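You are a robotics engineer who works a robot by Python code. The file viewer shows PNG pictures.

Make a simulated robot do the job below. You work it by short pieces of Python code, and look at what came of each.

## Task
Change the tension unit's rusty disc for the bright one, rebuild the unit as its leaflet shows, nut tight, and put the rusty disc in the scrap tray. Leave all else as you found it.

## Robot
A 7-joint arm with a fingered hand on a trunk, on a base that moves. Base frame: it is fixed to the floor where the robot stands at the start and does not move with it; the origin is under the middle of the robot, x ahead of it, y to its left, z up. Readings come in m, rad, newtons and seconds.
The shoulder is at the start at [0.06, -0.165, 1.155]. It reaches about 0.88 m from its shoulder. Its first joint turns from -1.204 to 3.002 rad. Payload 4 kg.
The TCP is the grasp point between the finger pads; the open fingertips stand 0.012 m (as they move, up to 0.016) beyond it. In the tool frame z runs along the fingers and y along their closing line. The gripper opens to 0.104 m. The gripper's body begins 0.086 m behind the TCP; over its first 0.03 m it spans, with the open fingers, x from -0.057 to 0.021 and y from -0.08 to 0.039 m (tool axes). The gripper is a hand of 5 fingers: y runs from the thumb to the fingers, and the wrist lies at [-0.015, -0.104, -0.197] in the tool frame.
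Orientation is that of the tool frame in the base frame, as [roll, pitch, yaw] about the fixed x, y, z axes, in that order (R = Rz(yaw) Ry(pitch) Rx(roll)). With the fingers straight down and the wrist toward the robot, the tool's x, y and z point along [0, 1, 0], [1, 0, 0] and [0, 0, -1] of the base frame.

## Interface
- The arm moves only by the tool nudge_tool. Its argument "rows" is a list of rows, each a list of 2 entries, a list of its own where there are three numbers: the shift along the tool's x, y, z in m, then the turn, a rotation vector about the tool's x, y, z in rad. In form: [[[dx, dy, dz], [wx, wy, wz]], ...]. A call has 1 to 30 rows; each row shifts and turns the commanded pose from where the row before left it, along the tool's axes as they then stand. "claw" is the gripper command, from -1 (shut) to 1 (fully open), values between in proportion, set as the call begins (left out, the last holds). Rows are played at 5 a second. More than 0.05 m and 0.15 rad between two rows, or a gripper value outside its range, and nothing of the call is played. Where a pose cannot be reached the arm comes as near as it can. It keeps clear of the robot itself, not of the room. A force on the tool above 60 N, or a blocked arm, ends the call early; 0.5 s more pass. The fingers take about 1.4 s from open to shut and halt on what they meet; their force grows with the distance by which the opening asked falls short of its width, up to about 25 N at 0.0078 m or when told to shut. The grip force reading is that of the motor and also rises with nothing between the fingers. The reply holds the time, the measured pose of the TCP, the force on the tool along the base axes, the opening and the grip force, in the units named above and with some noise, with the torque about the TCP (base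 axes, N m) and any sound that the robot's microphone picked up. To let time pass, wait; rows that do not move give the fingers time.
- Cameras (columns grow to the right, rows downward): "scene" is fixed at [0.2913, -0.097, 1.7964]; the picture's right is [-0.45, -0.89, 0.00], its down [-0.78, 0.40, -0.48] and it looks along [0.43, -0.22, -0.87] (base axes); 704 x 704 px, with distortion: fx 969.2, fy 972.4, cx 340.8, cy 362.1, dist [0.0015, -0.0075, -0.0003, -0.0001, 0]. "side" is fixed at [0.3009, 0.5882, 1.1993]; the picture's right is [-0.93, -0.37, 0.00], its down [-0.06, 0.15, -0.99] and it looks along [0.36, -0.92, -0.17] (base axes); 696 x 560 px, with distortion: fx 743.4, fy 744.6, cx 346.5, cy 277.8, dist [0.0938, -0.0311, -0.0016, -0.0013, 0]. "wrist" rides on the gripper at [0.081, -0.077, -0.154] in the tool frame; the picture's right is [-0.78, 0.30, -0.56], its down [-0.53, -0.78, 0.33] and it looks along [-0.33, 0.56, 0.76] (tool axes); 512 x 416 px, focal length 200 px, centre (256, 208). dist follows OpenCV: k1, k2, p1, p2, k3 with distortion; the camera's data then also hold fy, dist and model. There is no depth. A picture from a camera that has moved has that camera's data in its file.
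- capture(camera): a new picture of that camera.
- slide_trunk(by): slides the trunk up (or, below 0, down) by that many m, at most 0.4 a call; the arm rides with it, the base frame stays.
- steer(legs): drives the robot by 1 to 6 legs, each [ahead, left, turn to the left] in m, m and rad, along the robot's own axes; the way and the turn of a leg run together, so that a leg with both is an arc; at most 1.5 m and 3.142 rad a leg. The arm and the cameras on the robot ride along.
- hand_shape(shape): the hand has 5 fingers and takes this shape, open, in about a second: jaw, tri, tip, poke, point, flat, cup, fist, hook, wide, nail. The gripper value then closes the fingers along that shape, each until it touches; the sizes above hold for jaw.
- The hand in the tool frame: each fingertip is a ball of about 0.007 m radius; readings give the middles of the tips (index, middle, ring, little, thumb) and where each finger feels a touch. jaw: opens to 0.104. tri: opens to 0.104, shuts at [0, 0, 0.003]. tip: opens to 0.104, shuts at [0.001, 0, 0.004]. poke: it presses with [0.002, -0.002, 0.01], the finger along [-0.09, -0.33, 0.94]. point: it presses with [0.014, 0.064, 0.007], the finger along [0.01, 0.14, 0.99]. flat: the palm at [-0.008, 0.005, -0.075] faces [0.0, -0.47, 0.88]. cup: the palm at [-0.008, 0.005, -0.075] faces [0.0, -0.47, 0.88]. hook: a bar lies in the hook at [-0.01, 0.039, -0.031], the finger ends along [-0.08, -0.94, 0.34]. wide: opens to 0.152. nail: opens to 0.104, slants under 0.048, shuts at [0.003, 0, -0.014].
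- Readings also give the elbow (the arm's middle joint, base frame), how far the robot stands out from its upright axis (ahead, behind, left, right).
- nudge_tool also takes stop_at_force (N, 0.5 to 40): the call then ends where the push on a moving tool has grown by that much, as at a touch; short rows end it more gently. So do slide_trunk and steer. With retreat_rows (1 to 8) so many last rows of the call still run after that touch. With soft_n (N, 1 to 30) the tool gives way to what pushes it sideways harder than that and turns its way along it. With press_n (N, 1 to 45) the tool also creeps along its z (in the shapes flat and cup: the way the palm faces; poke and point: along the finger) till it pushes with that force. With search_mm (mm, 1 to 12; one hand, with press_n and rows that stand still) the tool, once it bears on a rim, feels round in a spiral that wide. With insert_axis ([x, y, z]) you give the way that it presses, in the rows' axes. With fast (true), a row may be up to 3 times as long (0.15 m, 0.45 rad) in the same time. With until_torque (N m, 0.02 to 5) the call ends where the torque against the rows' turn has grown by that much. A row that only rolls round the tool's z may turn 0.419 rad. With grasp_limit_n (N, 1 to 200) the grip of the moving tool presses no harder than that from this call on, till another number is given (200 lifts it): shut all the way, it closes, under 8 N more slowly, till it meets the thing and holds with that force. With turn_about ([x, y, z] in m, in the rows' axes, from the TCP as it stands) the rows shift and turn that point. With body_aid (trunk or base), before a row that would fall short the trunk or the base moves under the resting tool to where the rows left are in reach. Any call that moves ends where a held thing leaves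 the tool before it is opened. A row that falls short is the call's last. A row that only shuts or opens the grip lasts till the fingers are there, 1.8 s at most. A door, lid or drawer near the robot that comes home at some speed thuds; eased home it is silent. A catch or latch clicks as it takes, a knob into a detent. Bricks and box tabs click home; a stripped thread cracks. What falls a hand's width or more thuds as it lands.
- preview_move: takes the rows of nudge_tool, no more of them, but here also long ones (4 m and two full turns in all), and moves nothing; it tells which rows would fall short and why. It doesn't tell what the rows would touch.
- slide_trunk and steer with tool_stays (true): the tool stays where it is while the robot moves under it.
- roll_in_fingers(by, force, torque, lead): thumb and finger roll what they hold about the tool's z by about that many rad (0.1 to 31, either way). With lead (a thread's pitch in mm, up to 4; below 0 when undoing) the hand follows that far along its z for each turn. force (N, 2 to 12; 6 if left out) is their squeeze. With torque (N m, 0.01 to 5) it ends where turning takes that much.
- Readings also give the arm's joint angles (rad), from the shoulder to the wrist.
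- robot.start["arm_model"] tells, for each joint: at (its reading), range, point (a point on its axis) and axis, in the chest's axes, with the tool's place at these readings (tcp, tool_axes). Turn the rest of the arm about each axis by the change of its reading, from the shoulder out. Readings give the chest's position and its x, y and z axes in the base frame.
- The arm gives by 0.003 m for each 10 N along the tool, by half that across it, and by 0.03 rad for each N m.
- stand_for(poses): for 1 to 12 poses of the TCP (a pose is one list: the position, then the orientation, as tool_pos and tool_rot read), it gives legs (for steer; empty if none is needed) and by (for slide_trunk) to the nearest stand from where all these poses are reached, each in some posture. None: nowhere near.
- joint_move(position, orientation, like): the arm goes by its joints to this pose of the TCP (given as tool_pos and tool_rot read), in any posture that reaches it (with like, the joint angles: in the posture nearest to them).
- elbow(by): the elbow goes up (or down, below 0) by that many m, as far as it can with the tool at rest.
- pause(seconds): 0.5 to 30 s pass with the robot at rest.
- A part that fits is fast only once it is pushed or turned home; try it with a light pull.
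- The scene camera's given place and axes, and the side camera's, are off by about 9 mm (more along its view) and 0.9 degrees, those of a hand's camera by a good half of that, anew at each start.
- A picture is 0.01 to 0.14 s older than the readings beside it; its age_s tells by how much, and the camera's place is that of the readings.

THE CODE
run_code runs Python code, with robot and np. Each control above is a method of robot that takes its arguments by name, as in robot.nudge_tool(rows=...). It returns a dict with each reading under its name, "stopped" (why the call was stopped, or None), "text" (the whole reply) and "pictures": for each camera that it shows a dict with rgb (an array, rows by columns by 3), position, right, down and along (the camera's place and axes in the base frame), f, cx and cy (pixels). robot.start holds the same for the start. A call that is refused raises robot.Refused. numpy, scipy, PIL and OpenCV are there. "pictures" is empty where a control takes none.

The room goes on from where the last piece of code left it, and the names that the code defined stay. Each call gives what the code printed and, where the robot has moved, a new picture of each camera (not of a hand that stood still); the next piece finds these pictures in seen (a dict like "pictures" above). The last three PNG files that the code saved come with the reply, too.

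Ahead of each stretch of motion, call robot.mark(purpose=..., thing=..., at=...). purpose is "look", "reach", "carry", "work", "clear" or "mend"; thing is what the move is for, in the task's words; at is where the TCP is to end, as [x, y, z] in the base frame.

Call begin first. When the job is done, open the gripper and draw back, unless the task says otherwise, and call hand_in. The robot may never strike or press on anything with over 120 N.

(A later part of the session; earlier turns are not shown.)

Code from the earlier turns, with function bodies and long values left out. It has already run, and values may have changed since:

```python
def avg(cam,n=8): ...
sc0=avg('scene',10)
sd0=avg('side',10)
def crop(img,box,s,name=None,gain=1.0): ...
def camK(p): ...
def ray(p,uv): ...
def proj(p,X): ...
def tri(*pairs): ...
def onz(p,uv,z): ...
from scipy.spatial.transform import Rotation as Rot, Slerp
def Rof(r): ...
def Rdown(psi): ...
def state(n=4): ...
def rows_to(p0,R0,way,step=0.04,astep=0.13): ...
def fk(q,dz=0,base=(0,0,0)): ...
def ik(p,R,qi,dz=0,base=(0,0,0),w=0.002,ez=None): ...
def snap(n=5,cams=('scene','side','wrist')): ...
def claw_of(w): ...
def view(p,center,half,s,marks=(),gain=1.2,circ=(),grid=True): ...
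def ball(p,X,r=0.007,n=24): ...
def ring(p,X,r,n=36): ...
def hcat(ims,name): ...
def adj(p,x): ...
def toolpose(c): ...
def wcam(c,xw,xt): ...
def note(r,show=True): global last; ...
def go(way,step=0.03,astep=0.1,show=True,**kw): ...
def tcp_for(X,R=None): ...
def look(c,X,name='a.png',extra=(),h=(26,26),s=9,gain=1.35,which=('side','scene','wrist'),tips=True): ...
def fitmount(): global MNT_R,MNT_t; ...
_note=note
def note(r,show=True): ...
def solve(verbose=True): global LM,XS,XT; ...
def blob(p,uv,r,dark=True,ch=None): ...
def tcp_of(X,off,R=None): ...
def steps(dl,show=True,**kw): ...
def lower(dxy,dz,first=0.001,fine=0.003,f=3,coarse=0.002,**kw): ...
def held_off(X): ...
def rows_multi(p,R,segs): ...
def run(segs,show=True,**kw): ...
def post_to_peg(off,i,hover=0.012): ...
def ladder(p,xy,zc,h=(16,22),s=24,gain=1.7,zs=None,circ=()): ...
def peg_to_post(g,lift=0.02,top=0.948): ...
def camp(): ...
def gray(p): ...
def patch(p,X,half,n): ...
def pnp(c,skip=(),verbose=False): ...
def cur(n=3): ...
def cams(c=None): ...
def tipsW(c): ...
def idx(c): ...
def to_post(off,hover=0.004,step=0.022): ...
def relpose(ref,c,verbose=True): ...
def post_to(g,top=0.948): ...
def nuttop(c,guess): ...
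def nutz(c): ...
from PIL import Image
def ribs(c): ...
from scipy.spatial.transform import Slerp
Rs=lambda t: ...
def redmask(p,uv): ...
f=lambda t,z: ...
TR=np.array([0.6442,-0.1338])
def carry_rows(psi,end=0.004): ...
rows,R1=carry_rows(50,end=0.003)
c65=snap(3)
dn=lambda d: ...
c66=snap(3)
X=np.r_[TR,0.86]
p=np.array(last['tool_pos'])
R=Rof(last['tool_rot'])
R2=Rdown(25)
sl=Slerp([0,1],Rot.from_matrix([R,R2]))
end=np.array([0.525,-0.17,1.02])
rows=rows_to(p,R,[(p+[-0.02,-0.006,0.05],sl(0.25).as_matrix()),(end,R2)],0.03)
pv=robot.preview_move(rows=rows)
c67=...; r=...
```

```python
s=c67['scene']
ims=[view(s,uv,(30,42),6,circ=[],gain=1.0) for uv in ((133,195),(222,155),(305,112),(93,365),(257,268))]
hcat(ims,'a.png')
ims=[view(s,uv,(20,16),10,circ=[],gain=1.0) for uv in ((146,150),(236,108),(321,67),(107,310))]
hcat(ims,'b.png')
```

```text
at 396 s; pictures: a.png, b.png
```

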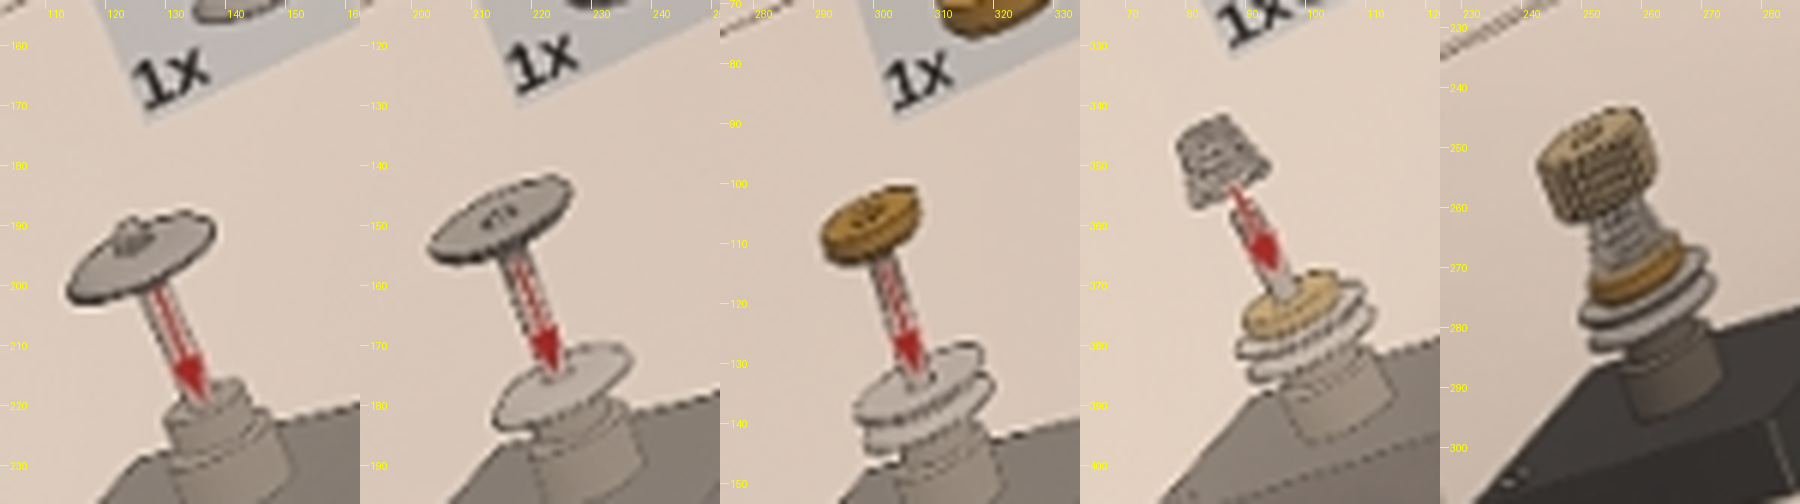

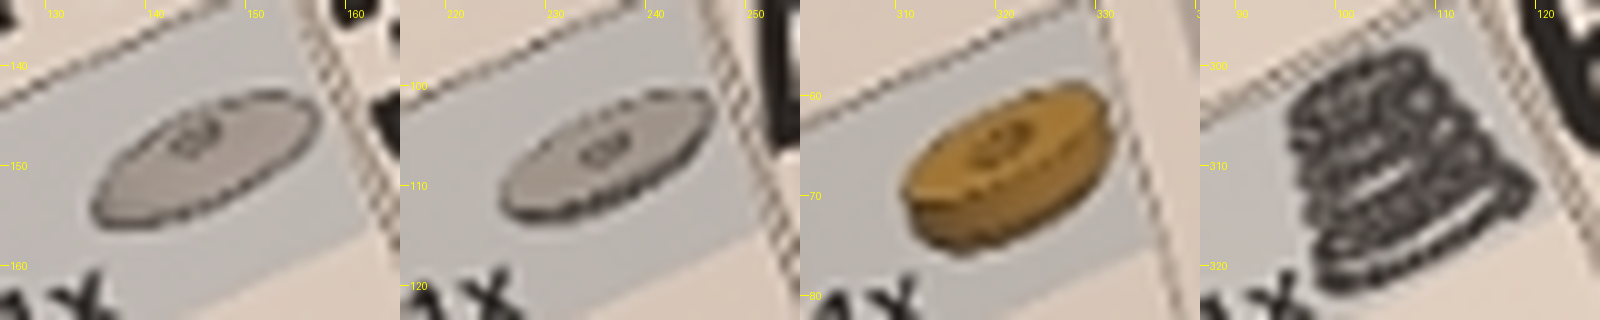

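Request:
hand_in()

```text
Handed in.
```

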